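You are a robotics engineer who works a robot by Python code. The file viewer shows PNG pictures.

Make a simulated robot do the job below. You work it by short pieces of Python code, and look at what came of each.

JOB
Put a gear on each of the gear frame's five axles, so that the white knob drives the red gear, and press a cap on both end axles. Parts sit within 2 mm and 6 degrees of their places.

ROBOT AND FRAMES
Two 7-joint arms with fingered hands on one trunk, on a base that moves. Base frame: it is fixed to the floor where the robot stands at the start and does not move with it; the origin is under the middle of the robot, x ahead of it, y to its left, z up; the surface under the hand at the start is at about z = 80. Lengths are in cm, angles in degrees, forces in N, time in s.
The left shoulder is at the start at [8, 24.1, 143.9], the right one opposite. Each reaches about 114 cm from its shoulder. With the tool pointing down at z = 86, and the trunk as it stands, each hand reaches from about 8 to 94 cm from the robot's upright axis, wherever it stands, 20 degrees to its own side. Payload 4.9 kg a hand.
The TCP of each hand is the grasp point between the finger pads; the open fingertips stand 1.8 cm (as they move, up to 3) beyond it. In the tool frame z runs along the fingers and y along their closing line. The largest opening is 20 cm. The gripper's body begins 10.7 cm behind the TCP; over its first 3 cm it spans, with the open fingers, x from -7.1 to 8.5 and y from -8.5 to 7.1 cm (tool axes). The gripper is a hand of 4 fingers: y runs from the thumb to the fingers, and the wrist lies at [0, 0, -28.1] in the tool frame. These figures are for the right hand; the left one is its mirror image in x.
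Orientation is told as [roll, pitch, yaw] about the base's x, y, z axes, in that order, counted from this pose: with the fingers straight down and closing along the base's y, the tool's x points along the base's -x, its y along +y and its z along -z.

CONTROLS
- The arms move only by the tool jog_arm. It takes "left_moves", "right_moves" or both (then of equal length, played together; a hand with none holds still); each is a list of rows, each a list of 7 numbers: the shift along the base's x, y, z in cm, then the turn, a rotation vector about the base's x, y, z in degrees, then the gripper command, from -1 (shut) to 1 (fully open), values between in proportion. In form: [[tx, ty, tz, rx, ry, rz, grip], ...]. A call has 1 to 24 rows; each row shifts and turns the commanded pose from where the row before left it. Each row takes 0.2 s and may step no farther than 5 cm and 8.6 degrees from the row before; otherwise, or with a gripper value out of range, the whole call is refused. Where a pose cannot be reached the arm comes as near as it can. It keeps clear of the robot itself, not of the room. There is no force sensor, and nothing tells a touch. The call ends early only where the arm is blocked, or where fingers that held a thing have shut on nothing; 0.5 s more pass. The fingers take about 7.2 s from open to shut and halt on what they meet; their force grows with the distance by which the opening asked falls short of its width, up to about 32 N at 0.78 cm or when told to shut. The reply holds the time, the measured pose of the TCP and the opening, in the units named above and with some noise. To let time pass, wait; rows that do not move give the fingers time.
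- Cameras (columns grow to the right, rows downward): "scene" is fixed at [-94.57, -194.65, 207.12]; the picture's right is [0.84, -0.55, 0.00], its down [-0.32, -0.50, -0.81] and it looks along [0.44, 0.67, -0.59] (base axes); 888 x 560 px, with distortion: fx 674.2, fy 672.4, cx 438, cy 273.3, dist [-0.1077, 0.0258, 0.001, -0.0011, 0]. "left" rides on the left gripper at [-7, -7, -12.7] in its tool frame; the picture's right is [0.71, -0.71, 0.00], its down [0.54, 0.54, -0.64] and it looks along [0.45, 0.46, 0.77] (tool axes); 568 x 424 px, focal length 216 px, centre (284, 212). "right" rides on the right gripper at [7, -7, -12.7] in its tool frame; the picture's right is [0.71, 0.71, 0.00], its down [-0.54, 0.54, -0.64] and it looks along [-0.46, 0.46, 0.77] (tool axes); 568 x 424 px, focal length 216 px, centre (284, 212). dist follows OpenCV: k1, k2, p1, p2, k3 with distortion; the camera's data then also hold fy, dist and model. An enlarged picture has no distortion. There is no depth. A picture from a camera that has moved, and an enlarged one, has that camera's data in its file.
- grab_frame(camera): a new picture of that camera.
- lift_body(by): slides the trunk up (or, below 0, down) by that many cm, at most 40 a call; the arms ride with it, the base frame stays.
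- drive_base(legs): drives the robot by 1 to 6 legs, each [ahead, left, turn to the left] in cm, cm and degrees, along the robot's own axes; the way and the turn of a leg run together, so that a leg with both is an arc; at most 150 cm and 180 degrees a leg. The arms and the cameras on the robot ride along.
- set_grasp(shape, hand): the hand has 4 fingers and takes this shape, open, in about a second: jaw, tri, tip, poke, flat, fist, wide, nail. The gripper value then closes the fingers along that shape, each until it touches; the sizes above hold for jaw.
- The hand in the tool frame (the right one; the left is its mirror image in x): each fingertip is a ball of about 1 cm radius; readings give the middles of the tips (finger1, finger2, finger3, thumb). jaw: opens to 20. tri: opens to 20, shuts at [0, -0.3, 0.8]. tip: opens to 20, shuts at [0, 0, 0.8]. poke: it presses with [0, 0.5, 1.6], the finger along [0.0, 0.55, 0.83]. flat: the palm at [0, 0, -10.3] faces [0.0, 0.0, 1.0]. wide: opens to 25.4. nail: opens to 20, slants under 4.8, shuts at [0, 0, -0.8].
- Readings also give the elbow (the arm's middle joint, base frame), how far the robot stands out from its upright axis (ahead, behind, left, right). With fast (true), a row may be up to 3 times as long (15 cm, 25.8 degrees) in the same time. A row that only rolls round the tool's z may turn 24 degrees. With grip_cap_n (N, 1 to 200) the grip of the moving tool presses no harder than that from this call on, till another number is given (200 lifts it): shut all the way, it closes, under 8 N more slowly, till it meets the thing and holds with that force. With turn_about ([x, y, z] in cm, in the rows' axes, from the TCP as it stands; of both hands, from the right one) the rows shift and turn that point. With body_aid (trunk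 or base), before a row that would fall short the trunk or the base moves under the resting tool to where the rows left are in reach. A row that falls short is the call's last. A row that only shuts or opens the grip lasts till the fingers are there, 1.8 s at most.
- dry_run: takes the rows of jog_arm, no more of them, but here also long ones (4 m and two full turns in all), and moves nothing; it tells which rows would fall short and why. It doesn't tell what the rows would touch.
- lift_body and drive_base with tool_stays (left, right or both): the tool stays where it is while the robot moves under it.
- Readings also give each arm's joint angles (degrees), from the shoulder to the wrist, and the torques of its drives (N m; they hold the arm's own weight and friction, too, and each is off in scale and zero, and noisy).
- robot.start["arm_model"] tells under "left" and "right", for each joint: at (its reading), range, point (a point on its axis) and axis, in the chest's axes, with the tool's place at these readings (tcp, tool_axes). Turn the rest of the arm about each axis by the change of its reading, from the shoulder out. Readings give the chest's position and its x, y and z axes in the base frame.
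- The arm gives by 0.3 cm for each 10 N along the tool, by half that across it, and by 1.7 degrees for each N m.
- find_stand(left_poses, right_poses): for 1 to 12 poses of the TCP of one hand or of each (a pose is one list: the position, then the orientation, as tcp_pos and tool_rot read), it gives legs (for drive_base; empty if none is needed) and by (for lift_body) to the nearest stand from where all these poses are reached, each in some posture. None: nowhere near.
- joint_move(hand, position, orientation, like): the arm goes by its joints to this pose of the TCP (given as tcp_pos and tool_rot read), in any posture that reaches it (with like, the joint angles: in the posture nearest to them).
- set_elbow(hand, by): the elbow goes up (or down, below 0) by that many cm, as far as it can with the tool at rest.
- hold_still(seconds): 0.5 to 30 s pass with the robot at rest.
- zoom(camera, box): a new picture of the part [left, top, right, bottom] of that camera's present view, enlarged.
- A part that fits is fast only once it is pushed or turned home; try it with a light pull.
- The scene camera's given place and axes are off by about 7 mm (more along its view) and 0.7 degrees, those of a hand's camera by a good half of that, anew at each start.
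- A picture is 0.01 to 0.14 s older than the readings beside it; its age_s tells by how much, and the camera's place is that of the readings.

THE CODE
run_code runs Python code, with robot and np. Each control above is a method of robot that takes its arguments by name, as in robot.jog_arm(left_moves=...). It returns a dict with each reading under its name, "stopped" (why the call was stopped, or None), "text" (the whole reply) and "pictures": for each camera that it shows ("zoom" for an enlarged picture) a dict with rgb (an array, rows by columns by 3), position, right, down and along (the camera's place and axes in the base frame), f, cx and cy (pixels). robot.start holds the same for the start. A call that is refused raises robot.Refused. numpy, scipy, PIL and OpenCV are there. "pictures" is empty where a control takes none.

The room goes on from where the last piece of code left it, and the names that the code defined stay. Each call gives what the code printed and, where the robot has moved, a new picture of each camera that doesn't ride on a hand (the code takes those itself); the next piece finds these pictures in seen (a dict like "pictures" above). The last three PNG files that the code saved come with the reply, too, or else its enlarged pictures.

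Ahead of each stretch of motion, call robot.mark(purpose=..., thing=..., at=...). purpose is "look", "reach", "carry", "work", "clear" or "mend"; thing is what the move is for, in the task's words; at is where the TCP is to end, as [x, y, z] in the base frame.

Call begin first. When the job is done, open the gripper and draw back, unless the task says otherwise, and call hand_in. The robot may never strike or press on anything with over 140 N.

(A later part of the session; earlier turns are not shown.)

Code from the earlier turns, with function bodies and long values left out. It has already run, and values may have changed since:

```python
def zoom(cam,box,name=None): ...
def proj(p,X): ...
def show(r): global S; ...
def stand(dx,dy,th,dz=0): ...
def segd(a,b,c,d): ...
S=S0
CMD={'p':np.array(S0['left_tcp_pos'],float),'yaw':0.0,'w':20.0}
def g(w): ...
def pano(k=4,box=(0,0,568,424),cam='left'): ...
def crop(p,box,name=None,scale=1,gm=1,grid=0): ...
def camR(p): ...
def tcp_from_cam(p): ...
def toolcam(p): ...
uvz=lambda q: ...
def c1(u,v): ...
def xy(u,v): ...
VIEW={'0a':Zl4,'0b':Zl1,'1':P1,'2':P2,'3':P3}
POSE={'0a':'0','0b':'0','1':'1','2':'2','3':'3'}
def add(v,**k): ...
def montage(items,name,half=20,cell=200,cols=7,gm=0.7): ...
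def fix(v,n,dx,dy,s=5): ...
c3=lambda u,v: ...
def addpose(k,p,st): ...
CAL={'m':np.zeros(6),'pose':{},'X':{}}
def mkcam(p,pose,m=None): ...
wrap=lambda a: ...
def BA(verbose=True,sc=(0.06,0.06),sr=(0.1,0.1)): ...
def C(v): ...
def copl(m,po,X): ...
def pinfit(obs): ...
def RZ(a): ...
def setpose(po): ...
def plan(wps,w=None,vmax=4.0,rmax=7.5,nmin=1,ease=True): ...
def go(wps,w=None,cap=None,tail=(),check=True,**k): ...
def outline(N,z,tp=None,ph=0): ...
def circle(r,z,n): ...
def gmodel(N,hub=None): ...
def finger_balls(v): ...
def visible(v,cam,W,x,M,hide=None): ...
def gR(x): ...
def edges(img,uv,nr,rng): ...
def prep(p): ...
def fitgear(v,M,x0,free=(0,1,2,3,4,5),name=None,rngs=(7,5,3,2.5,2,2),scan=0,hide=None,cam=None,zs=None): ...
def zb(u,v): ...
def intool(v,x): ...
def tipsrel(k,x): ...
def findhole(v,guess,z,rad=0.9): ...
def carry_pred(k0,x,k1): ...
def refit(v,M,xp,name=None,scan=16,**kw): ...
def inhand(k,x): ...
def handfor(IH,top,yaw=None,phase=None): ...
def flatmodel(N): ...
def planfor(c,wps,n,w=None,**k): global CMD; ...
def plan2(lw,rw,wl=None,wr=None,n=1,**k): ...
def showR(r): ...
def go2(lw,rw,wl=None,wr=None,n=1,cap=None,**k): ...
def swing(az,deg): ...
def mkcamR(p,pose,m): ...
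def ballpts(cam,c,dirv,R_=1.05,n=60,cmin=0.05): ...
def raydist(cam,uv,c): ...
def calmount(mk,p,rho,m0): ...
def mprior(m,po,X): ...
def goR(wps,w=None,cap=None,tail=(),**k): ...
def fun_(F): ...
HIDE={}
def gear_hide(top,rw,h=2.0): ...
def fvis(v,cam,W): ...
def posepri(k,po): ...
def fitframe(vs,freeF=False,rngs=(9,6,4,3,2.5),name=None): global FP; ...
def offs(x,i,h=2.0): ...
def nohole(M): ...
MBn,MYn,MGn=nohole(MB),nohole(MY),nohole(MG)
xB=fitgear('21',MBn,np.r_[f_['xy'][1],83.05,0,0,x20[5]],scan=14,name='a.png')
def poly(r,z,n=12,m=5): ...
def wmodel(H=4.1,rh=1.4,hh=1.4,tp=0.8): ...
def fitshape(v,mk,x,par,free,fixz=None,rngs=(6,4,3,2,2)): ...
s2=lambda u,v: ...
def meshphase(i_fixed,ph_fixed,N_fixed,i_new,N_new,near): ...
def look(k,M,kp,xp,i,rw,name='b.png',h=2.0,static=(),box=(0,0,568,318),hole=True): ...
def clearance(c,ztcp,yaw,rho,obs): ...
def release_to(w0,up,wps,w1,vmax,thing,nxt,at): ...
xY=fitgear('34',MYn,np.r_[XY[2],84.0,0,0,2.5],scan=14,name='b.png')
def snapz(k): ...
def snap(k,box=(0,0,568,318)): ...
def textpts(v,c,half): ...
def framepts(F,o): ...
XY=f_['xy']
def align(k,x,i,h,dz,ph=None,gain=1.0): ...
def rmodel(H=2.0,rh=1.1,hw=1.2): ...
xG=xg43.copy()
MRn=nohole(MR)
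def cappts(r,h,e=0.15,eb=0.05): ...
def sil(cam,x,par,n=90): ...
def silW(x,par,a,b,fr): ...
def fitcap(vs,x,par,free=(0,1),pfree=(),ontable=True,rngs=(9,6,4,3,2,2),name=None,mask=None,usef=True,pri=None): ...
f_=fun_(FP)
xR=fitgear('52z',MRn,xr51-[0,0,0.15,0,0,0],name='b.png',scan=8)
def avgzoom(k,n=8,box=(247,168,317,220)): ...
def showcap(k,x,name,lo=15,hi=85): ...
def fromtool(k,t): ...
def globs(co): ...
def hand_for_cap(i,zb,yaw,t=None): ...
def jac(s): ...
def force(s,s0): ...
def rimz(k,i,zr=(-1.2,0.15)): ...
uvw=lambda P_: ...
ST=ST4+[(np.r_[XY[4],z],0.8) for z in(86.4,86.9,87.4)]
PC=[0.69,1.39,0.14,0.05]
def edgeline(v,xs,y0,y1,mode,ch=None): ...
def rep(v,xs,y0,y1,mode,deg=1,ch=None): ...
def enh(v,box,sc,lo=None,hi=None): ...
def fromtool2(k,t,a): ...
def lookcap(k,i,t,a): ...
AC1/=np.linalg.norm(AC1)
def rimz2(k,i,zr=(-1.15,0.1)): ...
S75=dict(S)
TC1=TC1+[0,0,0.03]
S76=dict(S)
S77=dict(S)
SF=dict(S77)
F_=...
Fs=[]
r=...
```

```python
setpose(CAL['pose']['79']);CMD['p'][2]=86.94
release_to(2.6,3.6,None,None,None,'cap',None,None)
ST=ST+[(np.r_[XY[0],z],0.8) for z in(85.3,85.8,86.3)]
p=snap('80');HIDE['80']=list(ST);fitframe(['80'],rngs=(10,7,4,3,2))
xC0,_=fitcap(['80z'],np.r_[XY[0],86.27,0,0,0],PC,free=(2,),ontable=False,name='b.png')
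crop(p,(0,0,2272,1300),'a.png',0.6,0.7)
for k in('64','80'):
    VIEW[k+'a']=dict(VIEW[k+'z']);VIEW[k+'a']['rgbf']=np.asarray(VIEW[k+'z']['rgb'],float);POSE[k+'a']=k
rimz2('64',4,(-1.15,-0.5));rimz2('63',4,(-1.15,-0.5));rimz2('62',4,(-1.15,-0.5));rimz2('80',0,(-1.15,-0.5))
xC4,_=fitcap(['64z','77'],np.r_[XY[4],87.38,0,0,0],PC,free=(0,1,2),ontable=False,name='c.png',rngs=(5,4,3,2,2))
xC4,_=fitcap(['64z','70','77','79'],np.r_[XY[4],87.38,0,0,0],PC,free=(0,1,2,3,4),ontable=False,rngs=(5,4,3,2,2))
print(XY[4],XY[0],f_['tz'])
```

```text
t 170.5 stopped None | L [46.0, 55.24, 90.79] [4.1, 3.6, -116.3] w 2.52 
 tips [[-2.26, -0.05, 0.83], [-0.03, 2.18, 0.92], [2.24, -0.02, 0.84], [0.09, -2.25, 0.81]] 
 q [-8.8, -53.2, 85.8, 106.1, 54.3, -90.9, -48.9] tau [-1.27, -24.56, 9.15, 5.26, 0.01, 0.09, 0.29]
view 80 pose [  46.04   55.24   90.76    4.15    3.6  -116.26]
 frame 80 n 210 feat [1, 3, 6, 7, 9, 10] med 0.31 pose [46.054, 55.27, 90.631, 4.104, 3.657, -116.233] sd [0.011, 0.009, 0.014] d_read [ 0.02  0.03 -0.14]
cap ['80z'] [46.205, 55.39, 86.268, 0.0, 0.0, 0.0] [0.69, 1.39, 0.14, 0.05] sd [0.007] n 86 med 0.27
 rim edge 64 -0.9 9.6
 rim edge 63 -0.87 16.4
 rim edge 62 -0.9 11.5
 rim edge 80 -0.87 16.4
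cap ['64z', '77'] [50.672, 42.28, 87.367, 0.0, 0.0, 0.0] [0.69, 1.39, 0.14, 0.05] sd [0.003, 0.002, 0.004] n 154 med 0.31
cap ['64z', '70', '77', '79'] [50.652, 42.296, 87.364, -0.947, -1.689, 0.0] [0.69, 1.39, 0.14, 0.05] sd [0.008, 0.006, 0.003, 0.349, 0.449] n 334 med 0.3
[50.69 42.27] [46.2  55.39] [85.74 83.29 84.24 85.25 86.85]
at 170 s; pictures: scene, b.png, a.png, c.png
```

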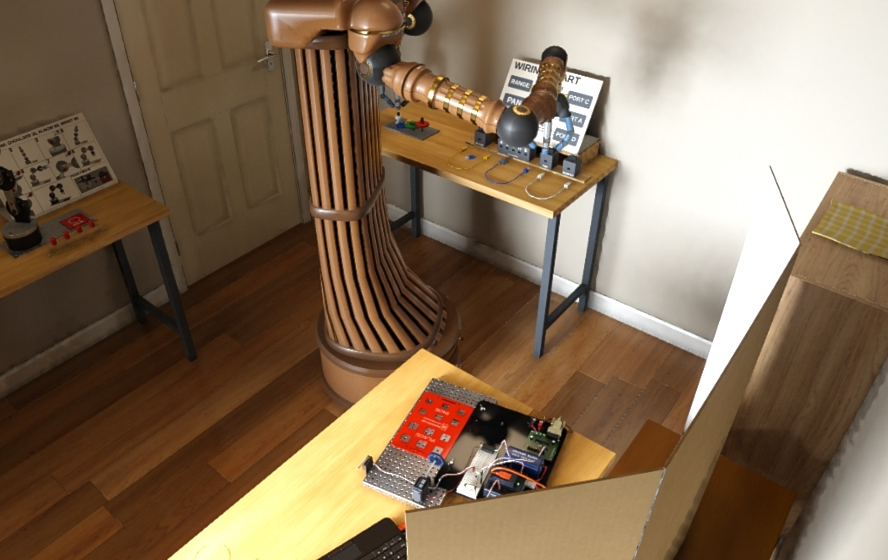

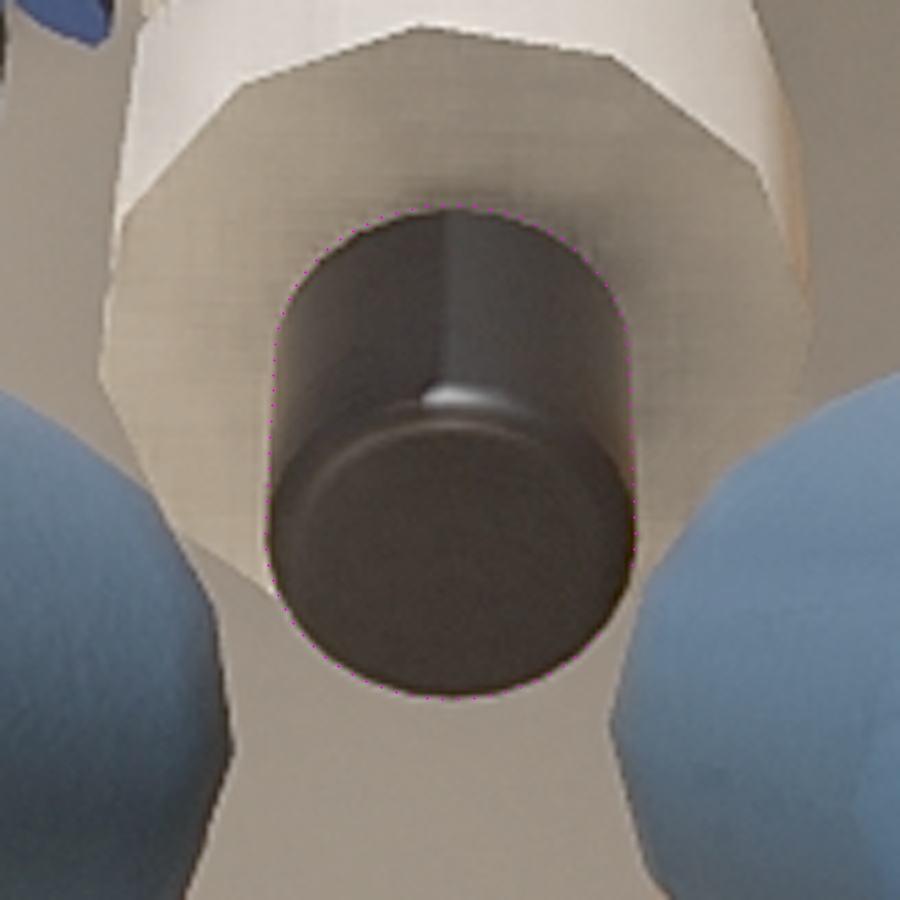

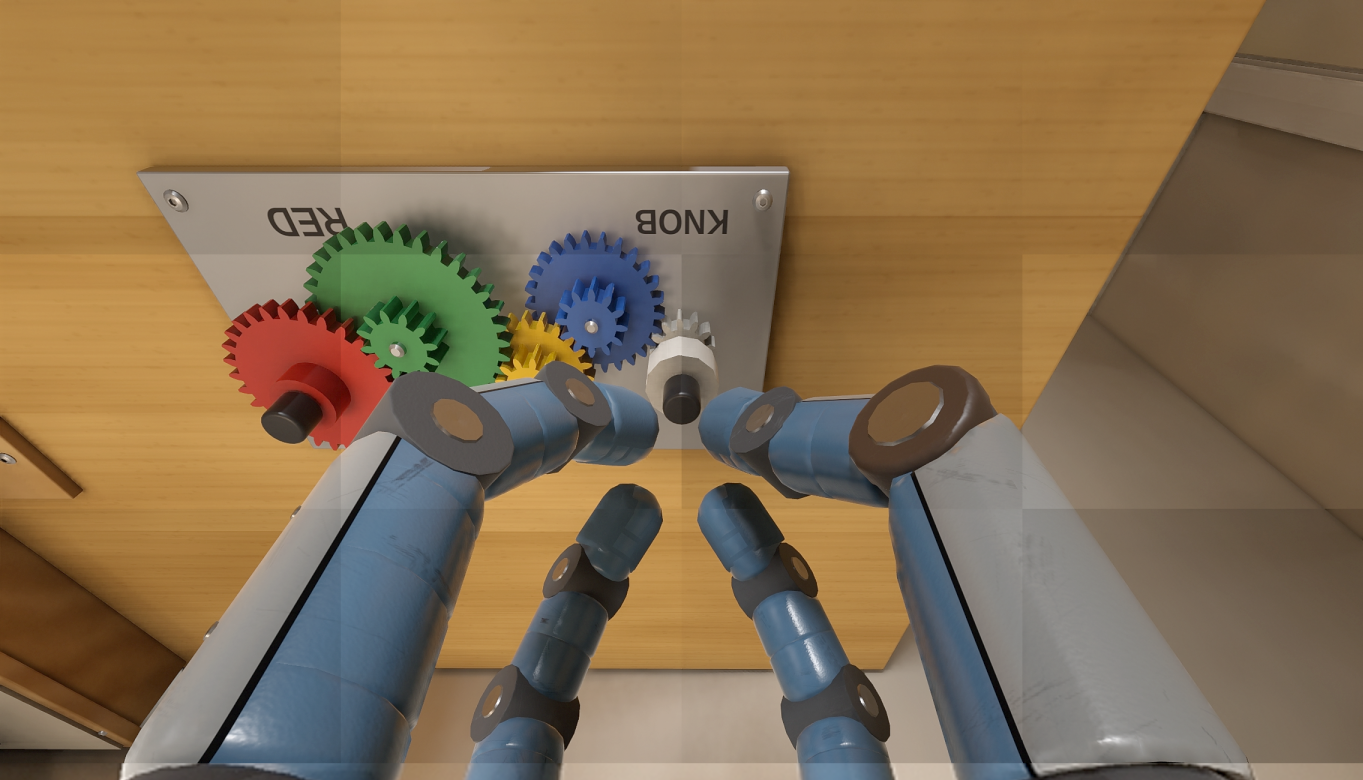

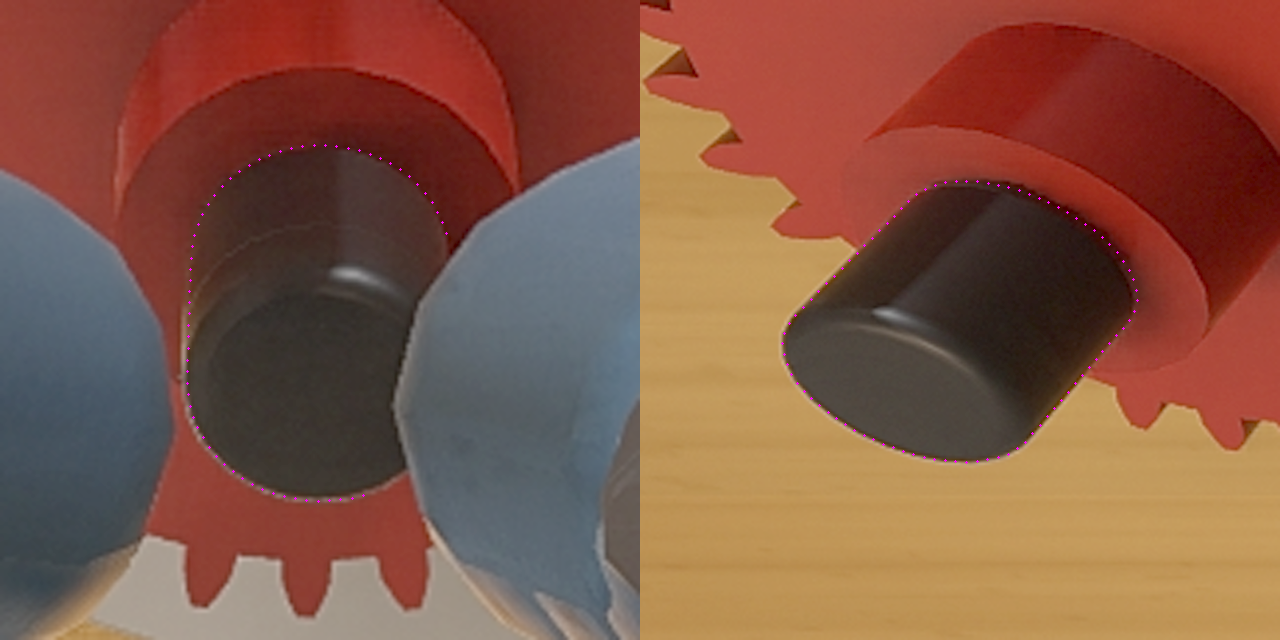

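```python
setpose(CAL['pose']['80'])
ph,Rh=hand_for_cap(4,85.98,-100,np.array([0.0,-0.02,0.52]));ph[:2]+=[-0.015,0]
robot.mark(purpose='reach',thing='cap',at=[float(a) for a in ph])
go([(ph+[-0.6,1.6,2.9],Rh),(ph+[0,0,1.9],None)],2.6,vmax=[3.5,1.2])
p=snap('81');HIDE['81']=list(ST);fitframe(['81'],rngs=(10,7,4,3,2));S81=dict(S)
setpose(CAL['pose']['81']);print(CMD['p']-ph);assert np.linalg.norm((CMD['p']-ph)[:2])<0.5
go([(ph+[0,0,1.2],Rh),(ph,None)],2.6,vmax=0.7);S82=dict(S);print('F',force(S,S81))
p=snap('82');HIDE['82']=list(ST);fitframe(['82'],rngs=(10,7,4,3,2));avgzoom('82');print((CAL['pose']['82'][:3]-ph).round(3).tolist());rimz('82',4);rimz2('82',4)
crop(C('82a'),(0,0,568,424),'a.png',2,0.7)
```

```text
t 172.2 stopped None | L [50.74, 42.2, 90.05] [0.1, -0.2, -100.1] w 2.52 
 tips [[-2.26, -0.05, 0.83], [-0.03, 2.18, 0.92], [2.24, -0.02, 0.84], [0.09, -2.25, 0.81]] 
 q [-12.7, -47.9, 79.4, 117.2, 48.1, -100.6, -16.8] tau [0.33, -19.95, 7.72, 6.14, 0.06, 0.03, 0.28]
 rows 7 cmd [50.7  42.27 89.8 ] [   0.    0. -100.] err [ 0.04 -0.07  0.25]
view 81 pose [ 50.79  42.26  89.91   0.06  -0.1  -99.98]
 frame 81 n 190 feat [6, 7, 9, 10] med 0.26 pose [50.761, 42.268, 89.829, 0.044, -0.048, -99.911] sd [0.009, 0.009, 0.016] d_read [-0.02  0.02 -0.1 ]
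[ 0.06 -0.    1.93]
t 173.4 stopped None | L [50.8, 42.33, 87.91] [0.1, -0.2, -100.1] w 2.52 
 tips [[-2.26, -0.05, 0.83], [-0.03, 2.18, 0.92], [2.24, -0.02, 0.84], [0.09, -2.25, 0.81]] 
 q [-12.2, -47.2, 77.8, 115.5, 46.8, -98.6, -17.7] tau [0.07, -19.52, 6.97, 5.94, -0.13, -0.01, 0.29]
 rows 4 cmd [50.7  42.27 87.9 ] [   0.    0. -100.] err [0.1  0.06 0.01]
F [-0.06  0.01  1.7 ]
view 82 pose [ 50.87  42.32  87.91   0.09  -0.12 -99.96]
 frame 82 n 190 feat [6, 7, 9, 10] med 0.27 pose [50.761, 42.293, 87.882, 0.084, -0.101, -99.906] sd [0.007, 0.007, 0.016] d_read [-0.09 -0.03 -0.03]
[0.064, 0.025, -0.018]
 rim: cap bottom over tip 82 -0.9 score 61.6
 rim edge 82 -0.82 31.8
at 173 s; pictures: scene, a.png
```

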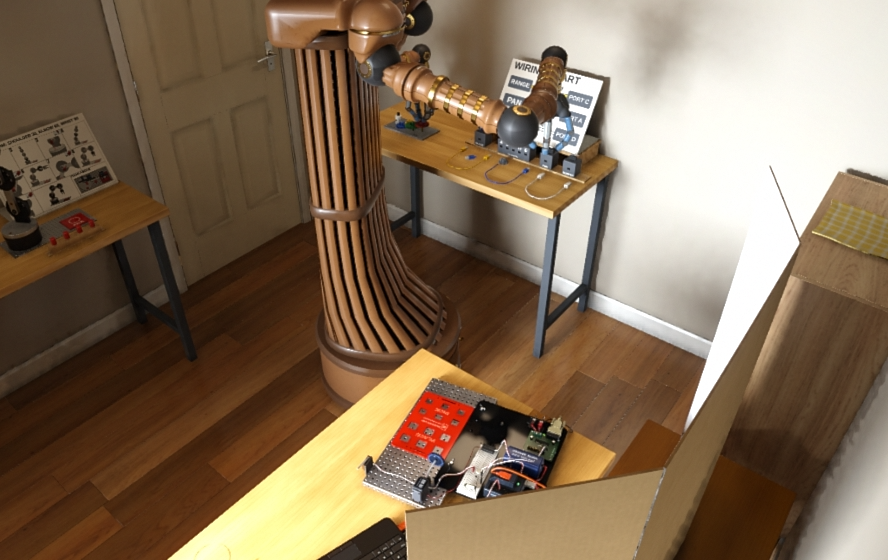

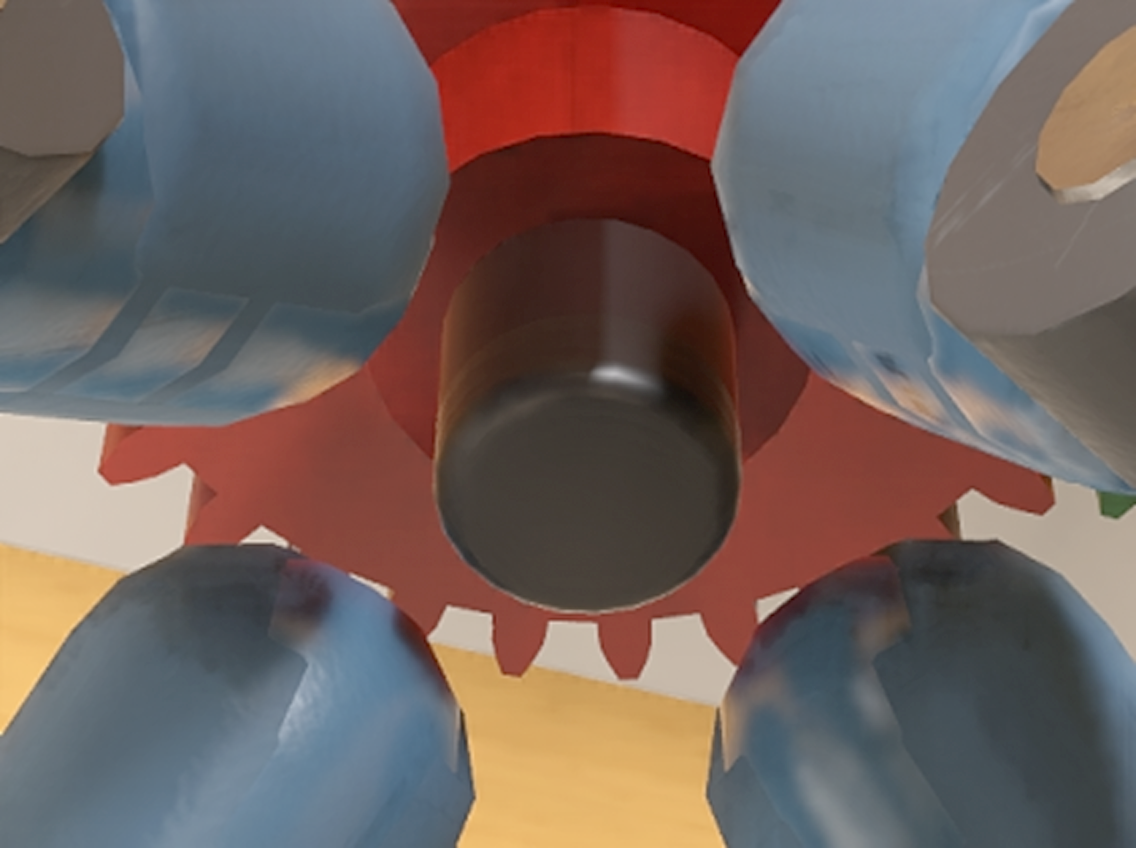

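```python
SF=dict(S82);SF['left_joint torques']=list(0.7*np.array(S82['left_joint torques'])+0.3*np.array(S81['left_joint torques']))
robot.mark(purpose='work',thing='cap',at=[50.7,42.27,88.05])
r=robot.jog_arm(left_moves=[[-0.05,-0.02,0,0,0,0,g(2.6)],[0,0,0,0,0,0,-1]],grip_cap_n=5);show(r);F_=force(S,SF);print('F',F_)
if F_[2]>-2:
    r=robot.jog_arm(left_moves=[[0,0,0.09,0,0,0,-1],[0,0,0.09,0,0,0,-1]]);show(r);print('F',force(S,SF))
p=snap('83');HIDE['83']=list(ST);fitframe(['83'],rngs=(10,7,4,3,2));avgzoom('83');print((CAL['pose']['83'][:3]-ph).round(3).tolist());rimz('83',4);rimz2('83',4)
crop(C('83a'),(0,0,568,424),'a.png',2,0.7)
```

```text
t 174.9 stopped None | L [50.87, 42.35, 87.94] [0.1, -0.2, -100.1] w 0.79 
 tips [[-1.39, -0.08, 0.86], [0.03, 1.36, 0.88], [1.53, 0.01, 0.89], [0.02, -1.38, 0.8]] 
 q [-12.0, -47.2, 77.6, 115.7, 46.7, -98.7, -17.6] tau [-0.09, -19.53, 6.4, 6.02, 0.13, -0.28, 0.34]
F [0.82 1.08 0.53]
t 175.6 stopped None | L [50.65, 42.27, 88.03] [0.1, -0.2, -100.1] w 0.72 
 tips [[-1.39, -0.08, 0.86], [-0.05, 1.45, 0.87], [1.53, 0.01, 0.89], [-0.04, -1.4, 0.89]] 
 q [-11.9, -47.3, 77.6, 115.8, 46.8, -98.7, -17.6] tau [0.79, -20.87, 7.64, 6.18, -0.06, -0.62, 0.26]
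F [ 2.26  0.22 -2.34]
view 83 pose [  50.69   42.28   88.08    0.16   -0.16 -100.01]
 frame 83 n 190 feat [6, 7, 9, 10] med 0.3 pose [50.706, 42.247, 87.946, 0.156, -0.141, -99.945] sd [0.011, 0.006, 0.016] d_read [ 0.03 -0.03 -0.12]
[0.009, -0.022, 0.046]
 rim: cap bottom over tip 83 -0.88 score 39.9
 rim edge 83 -0.82 35.5
at 176 s; pictures: scene, a.png
```

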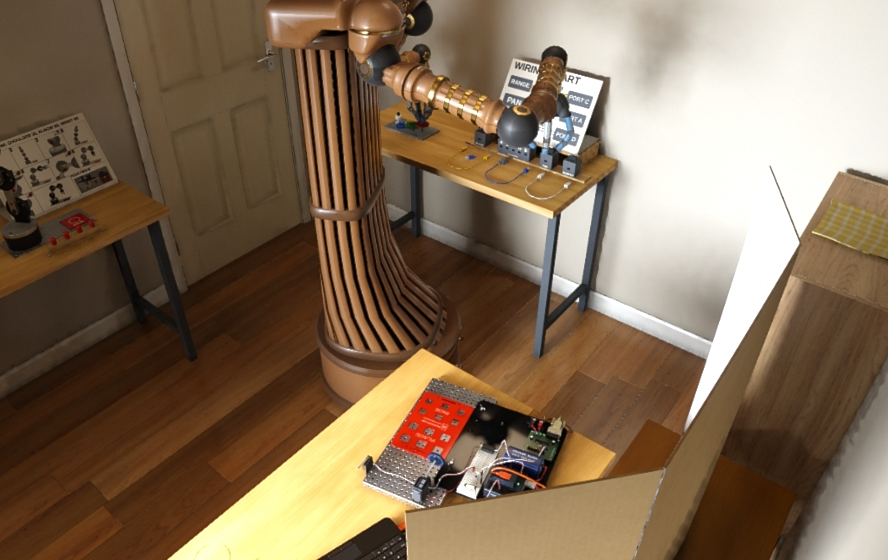

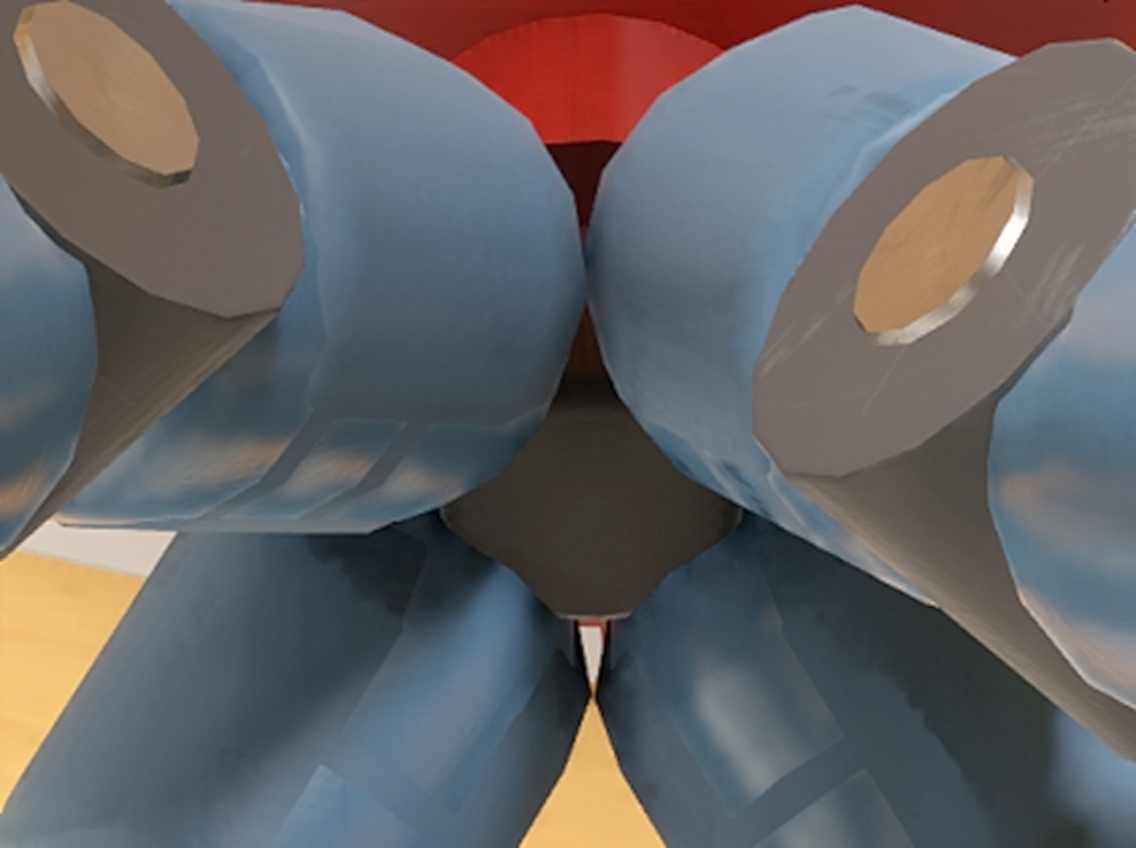

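```python
setpose(CAL['pose']['83']);end=np.array([47.0,43.0,102.0])
robot.mark(purpose='clear',thing='cap',at=[float(a) for a in end])
CMD['w']=2.8
rows,pe,Re,_=plan([(CMD['p']+[0,0,3],None,2.8),(end,None,6)],2.8,vmax=[1.5,4])
rows=[[0.02,0,-0.1,0,0,0,g(2.8)],[0,0,0,0,0,0,g(2.8)]]+rows
print(robot.dry_run(left_moves=rows)['text'][:60])
r=robot.jog_arm(left_moves=rows);show(r)
p=snap('84');HIDE['84']=list(ST);fitframe(['84'],rngs=(10,7,4,3,2))
cam=C('84');uv=proj(cam,np.array([[48.5,48.5,83]]))[0]/4
z_=zoom('left',[uv[0]-80,uv[1]-55,uv[0]+80,uv[1]+65]);crop(cam,(uv[0]*4-330,uv[1]*4-220,uv[0]*4+330,uv[1]*4+240),'a.png',2,0.75)
for nm,M_,x_,i in(('blue',MBn,xB,1),('yellow',MYn,xY,2),('green',MGn,xG,3),('red',MRn,xR,4)):
    hide=[h_ for h_ in ST if np.linalg.norm(h_[0][:2]-XY[i])>0.5 or (h_[1]==0.8)]
    print(nm);xx=fitgear('84',M_,x_,free=(2,3,4,5),scan=10,hide=hide,rngs=(4,3,2,2));offs(xx,i)
fitcap(['84'],np.r_[XY[4],87.37,0,0,0],PC,free=(2,),ontable=False,rngs=(4,3,2));fitcap(['84'],np.r_[XY[0],86.27,0,0,0],PC,free=(2,),ontable=False,rngs=(4,3,2))
crop(zoom('scene',[380,100,450,144]),(0,0,888,562),'b.png',1.3,0.7)
crop(zoom('scene',[430,120,610,225]),(0,0,888,562),'c.png',1.3,0.8)
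```

```text
every row is in reach
left fingertips at the last pose, as n
t 177.6 stopped None | L [47.01, 42.87, 102.3] [0.2, -0.2, -100.1] w 5.97 
 tips [[-4.02, 0.0, 0.79], [0.01, 4.0, 0.71], [3.95, 0.06, 0.75], [-0.07, -3.91, 0.79]] 
 q [-11.9, -53.7, 90.6, 127.2, 60.1, -111.2, -13.5] tau [-1.35, -22.79, 8.07, 4.64, 0.09, -0.12, 0.33]
view 84 pose [ 47.12  42.9  102.12   0.15  -0.16 -99.99]
 frame 84 n 223 feat [3, 6, 7, 8, 9, 10] med 0.18 pose [47.062, 43.001, 102.156, 0.138, -0.118, -99.987] sd [0.023, 0.02, 0.02] d_read [-0.04  0.1   0.01]
blue
fit 84 [45.792, 51.593, 82.93, -0.298, 0.193, 131.861] sd [0.012, 0.556, 0.495, 0.267] n 106 med 0.22
 bottom-axle [-0.003, -0.01] top-axle [0.004, 0.001] over tip -2.355 over collar -0.121
yellow
fit 84 [48.7, 49.839, 83.948, -0.065, 0.361, 3.36] sd [0.014, 0.372, 0.392, 0.235] n 80 med 0.25
 bottom-axle [-0.01, -0.005] top-axle [0.003, -0.003] over tip -2.288 over collar -0.095
green
fit 84 [47.796, 45.332, 84.937, -0.091, 0.127, -68.624] sd [0.008, 0.137, 0.14, 0.059] n 308 med 0.19
 bottom-axle [0.003, 0.01] top-axle [0.007, 0.013] over tip -2.309 over collar -0.105
red
fit 84 [50.67, 42.269, 85.992, 0.113, 0.493, -9.284] sd [0.01, 0.125, 0.177, 0.07] n 281 med 0.28
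 bottom-axle [-0.039, 0.001] top-axle [-0.022, -0.003] over tip -2.858 over collar -0.051
cap ['84'] [50.692, 42.272, 87.351, 0.0, 0.0, 0.0] [0.69, 1.39, 0.14, 0.05] sd [0.013] n 90 med 0.35
cap ['84'] [46.205, 55.39, 86.27, 0.0, 0.0, 0.0] [0.69, 1.39, 0.14, 0.05] sd [0.0] n 0 med nan
at 178 s; pictures: scene, a.png, b.png, c.png
```

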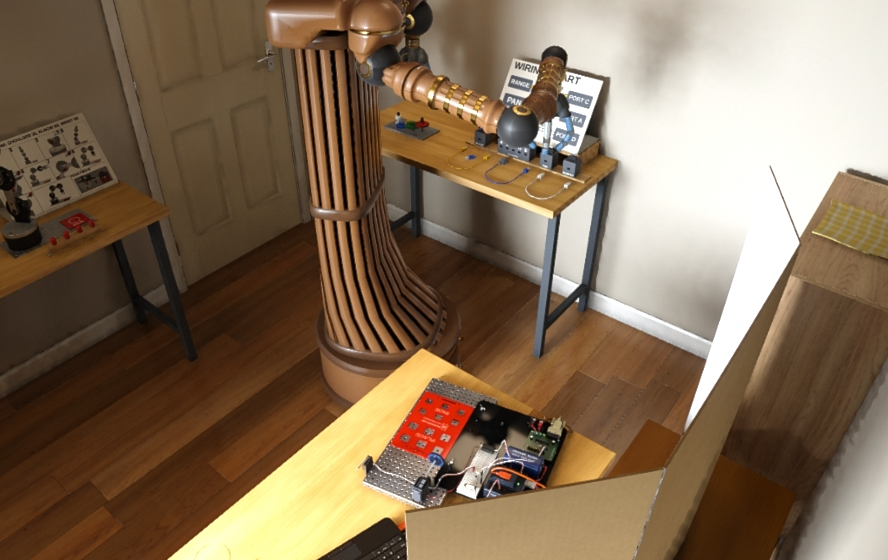

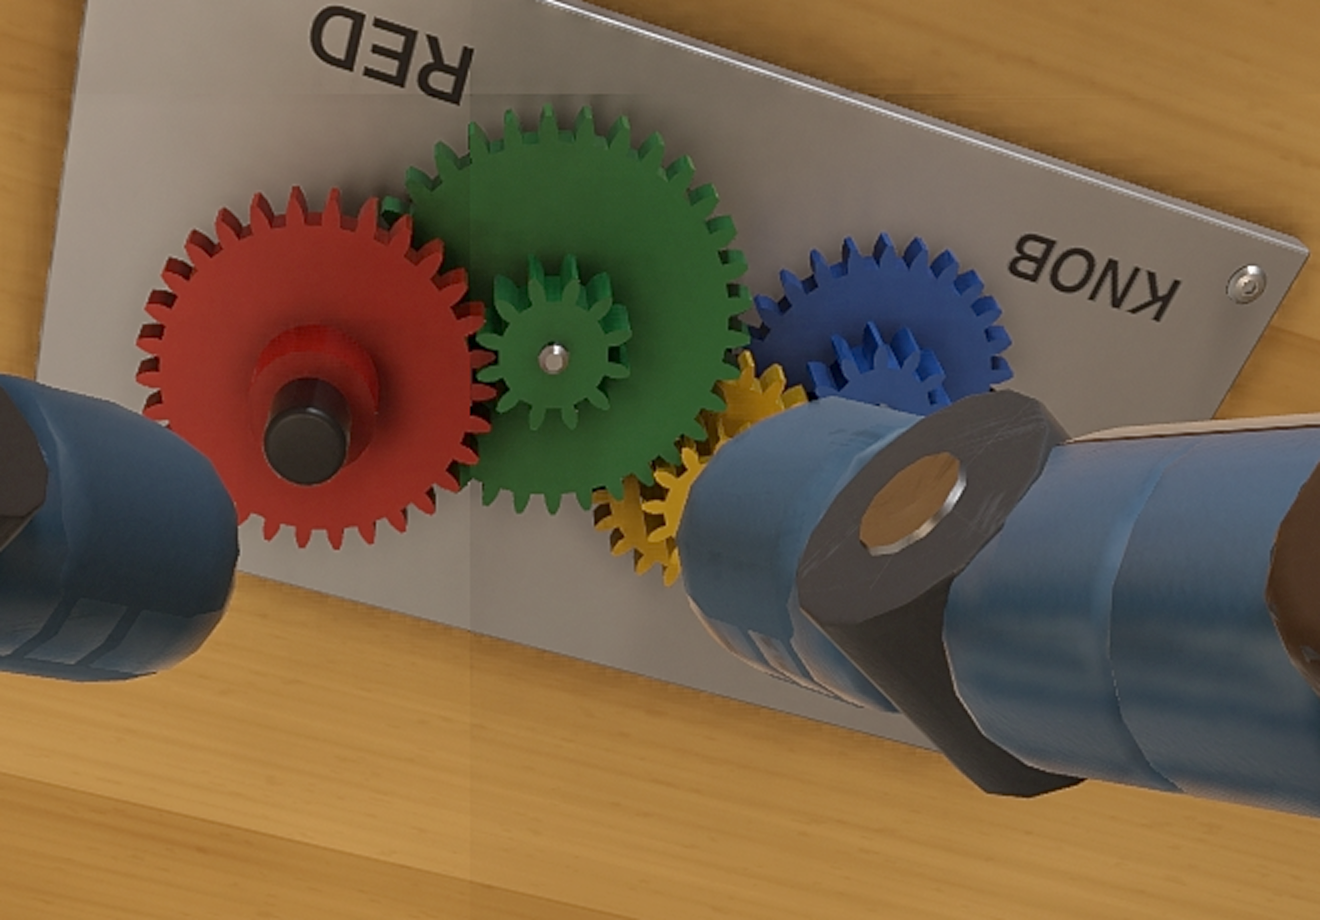

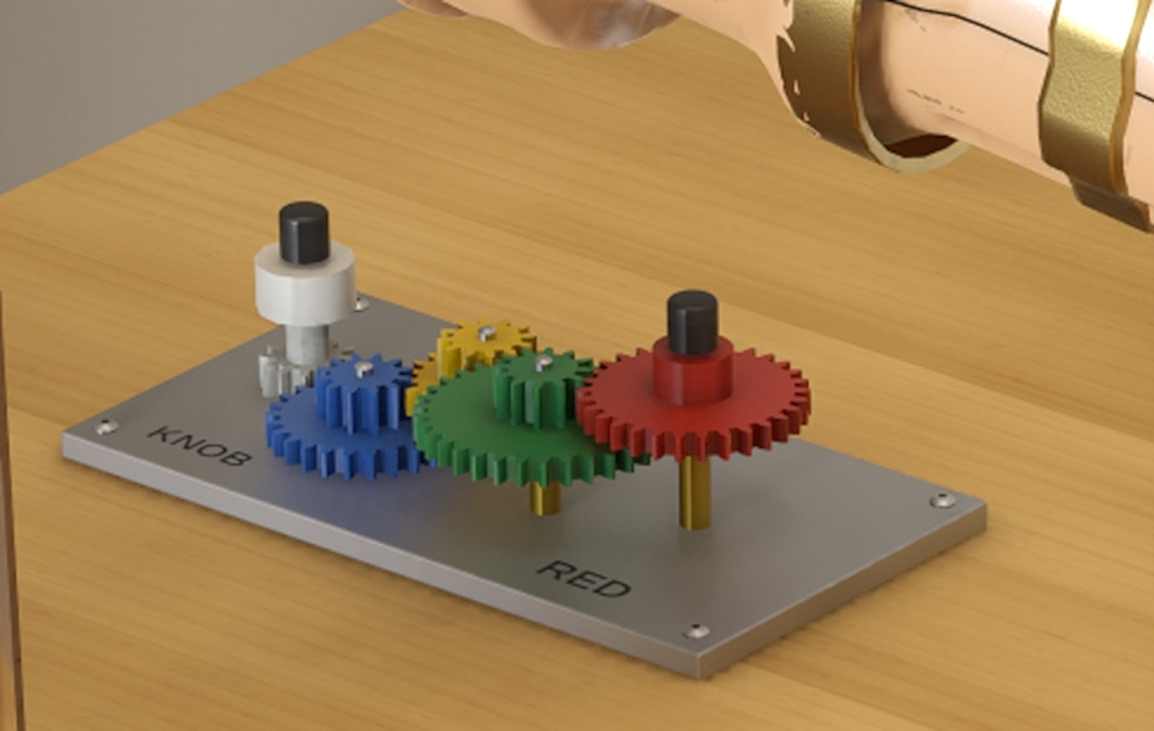

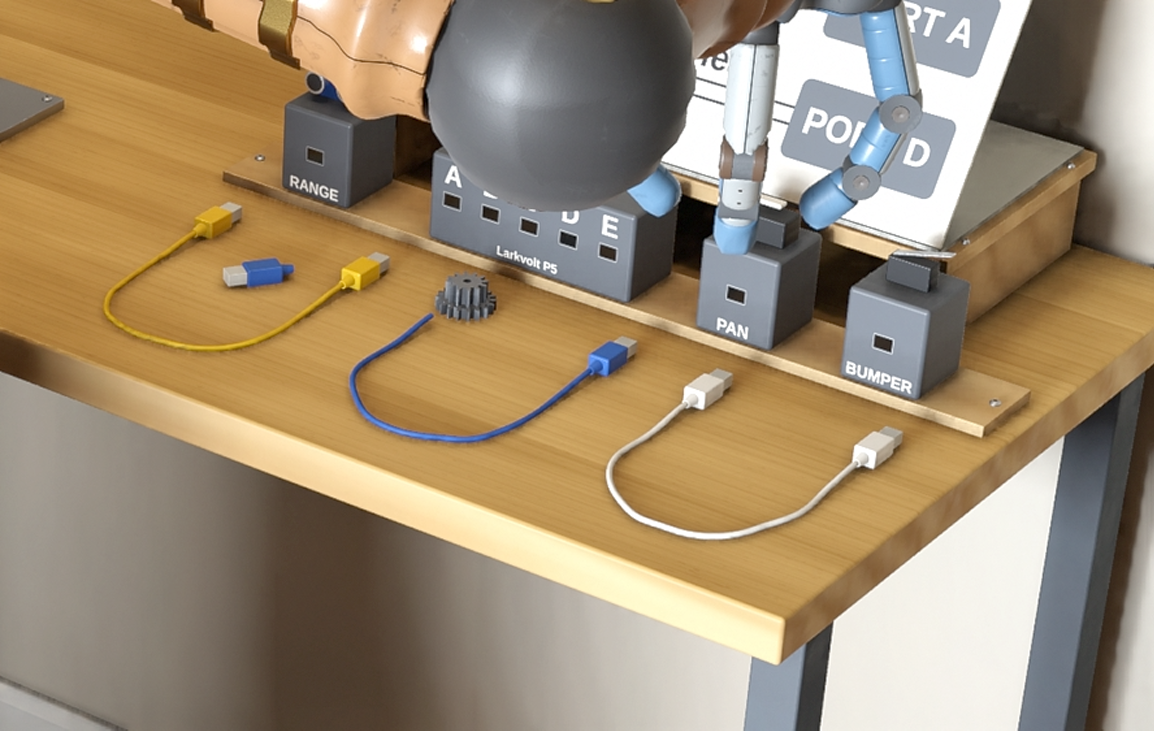

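Request:
hand_in()

```text
Handed in.
```

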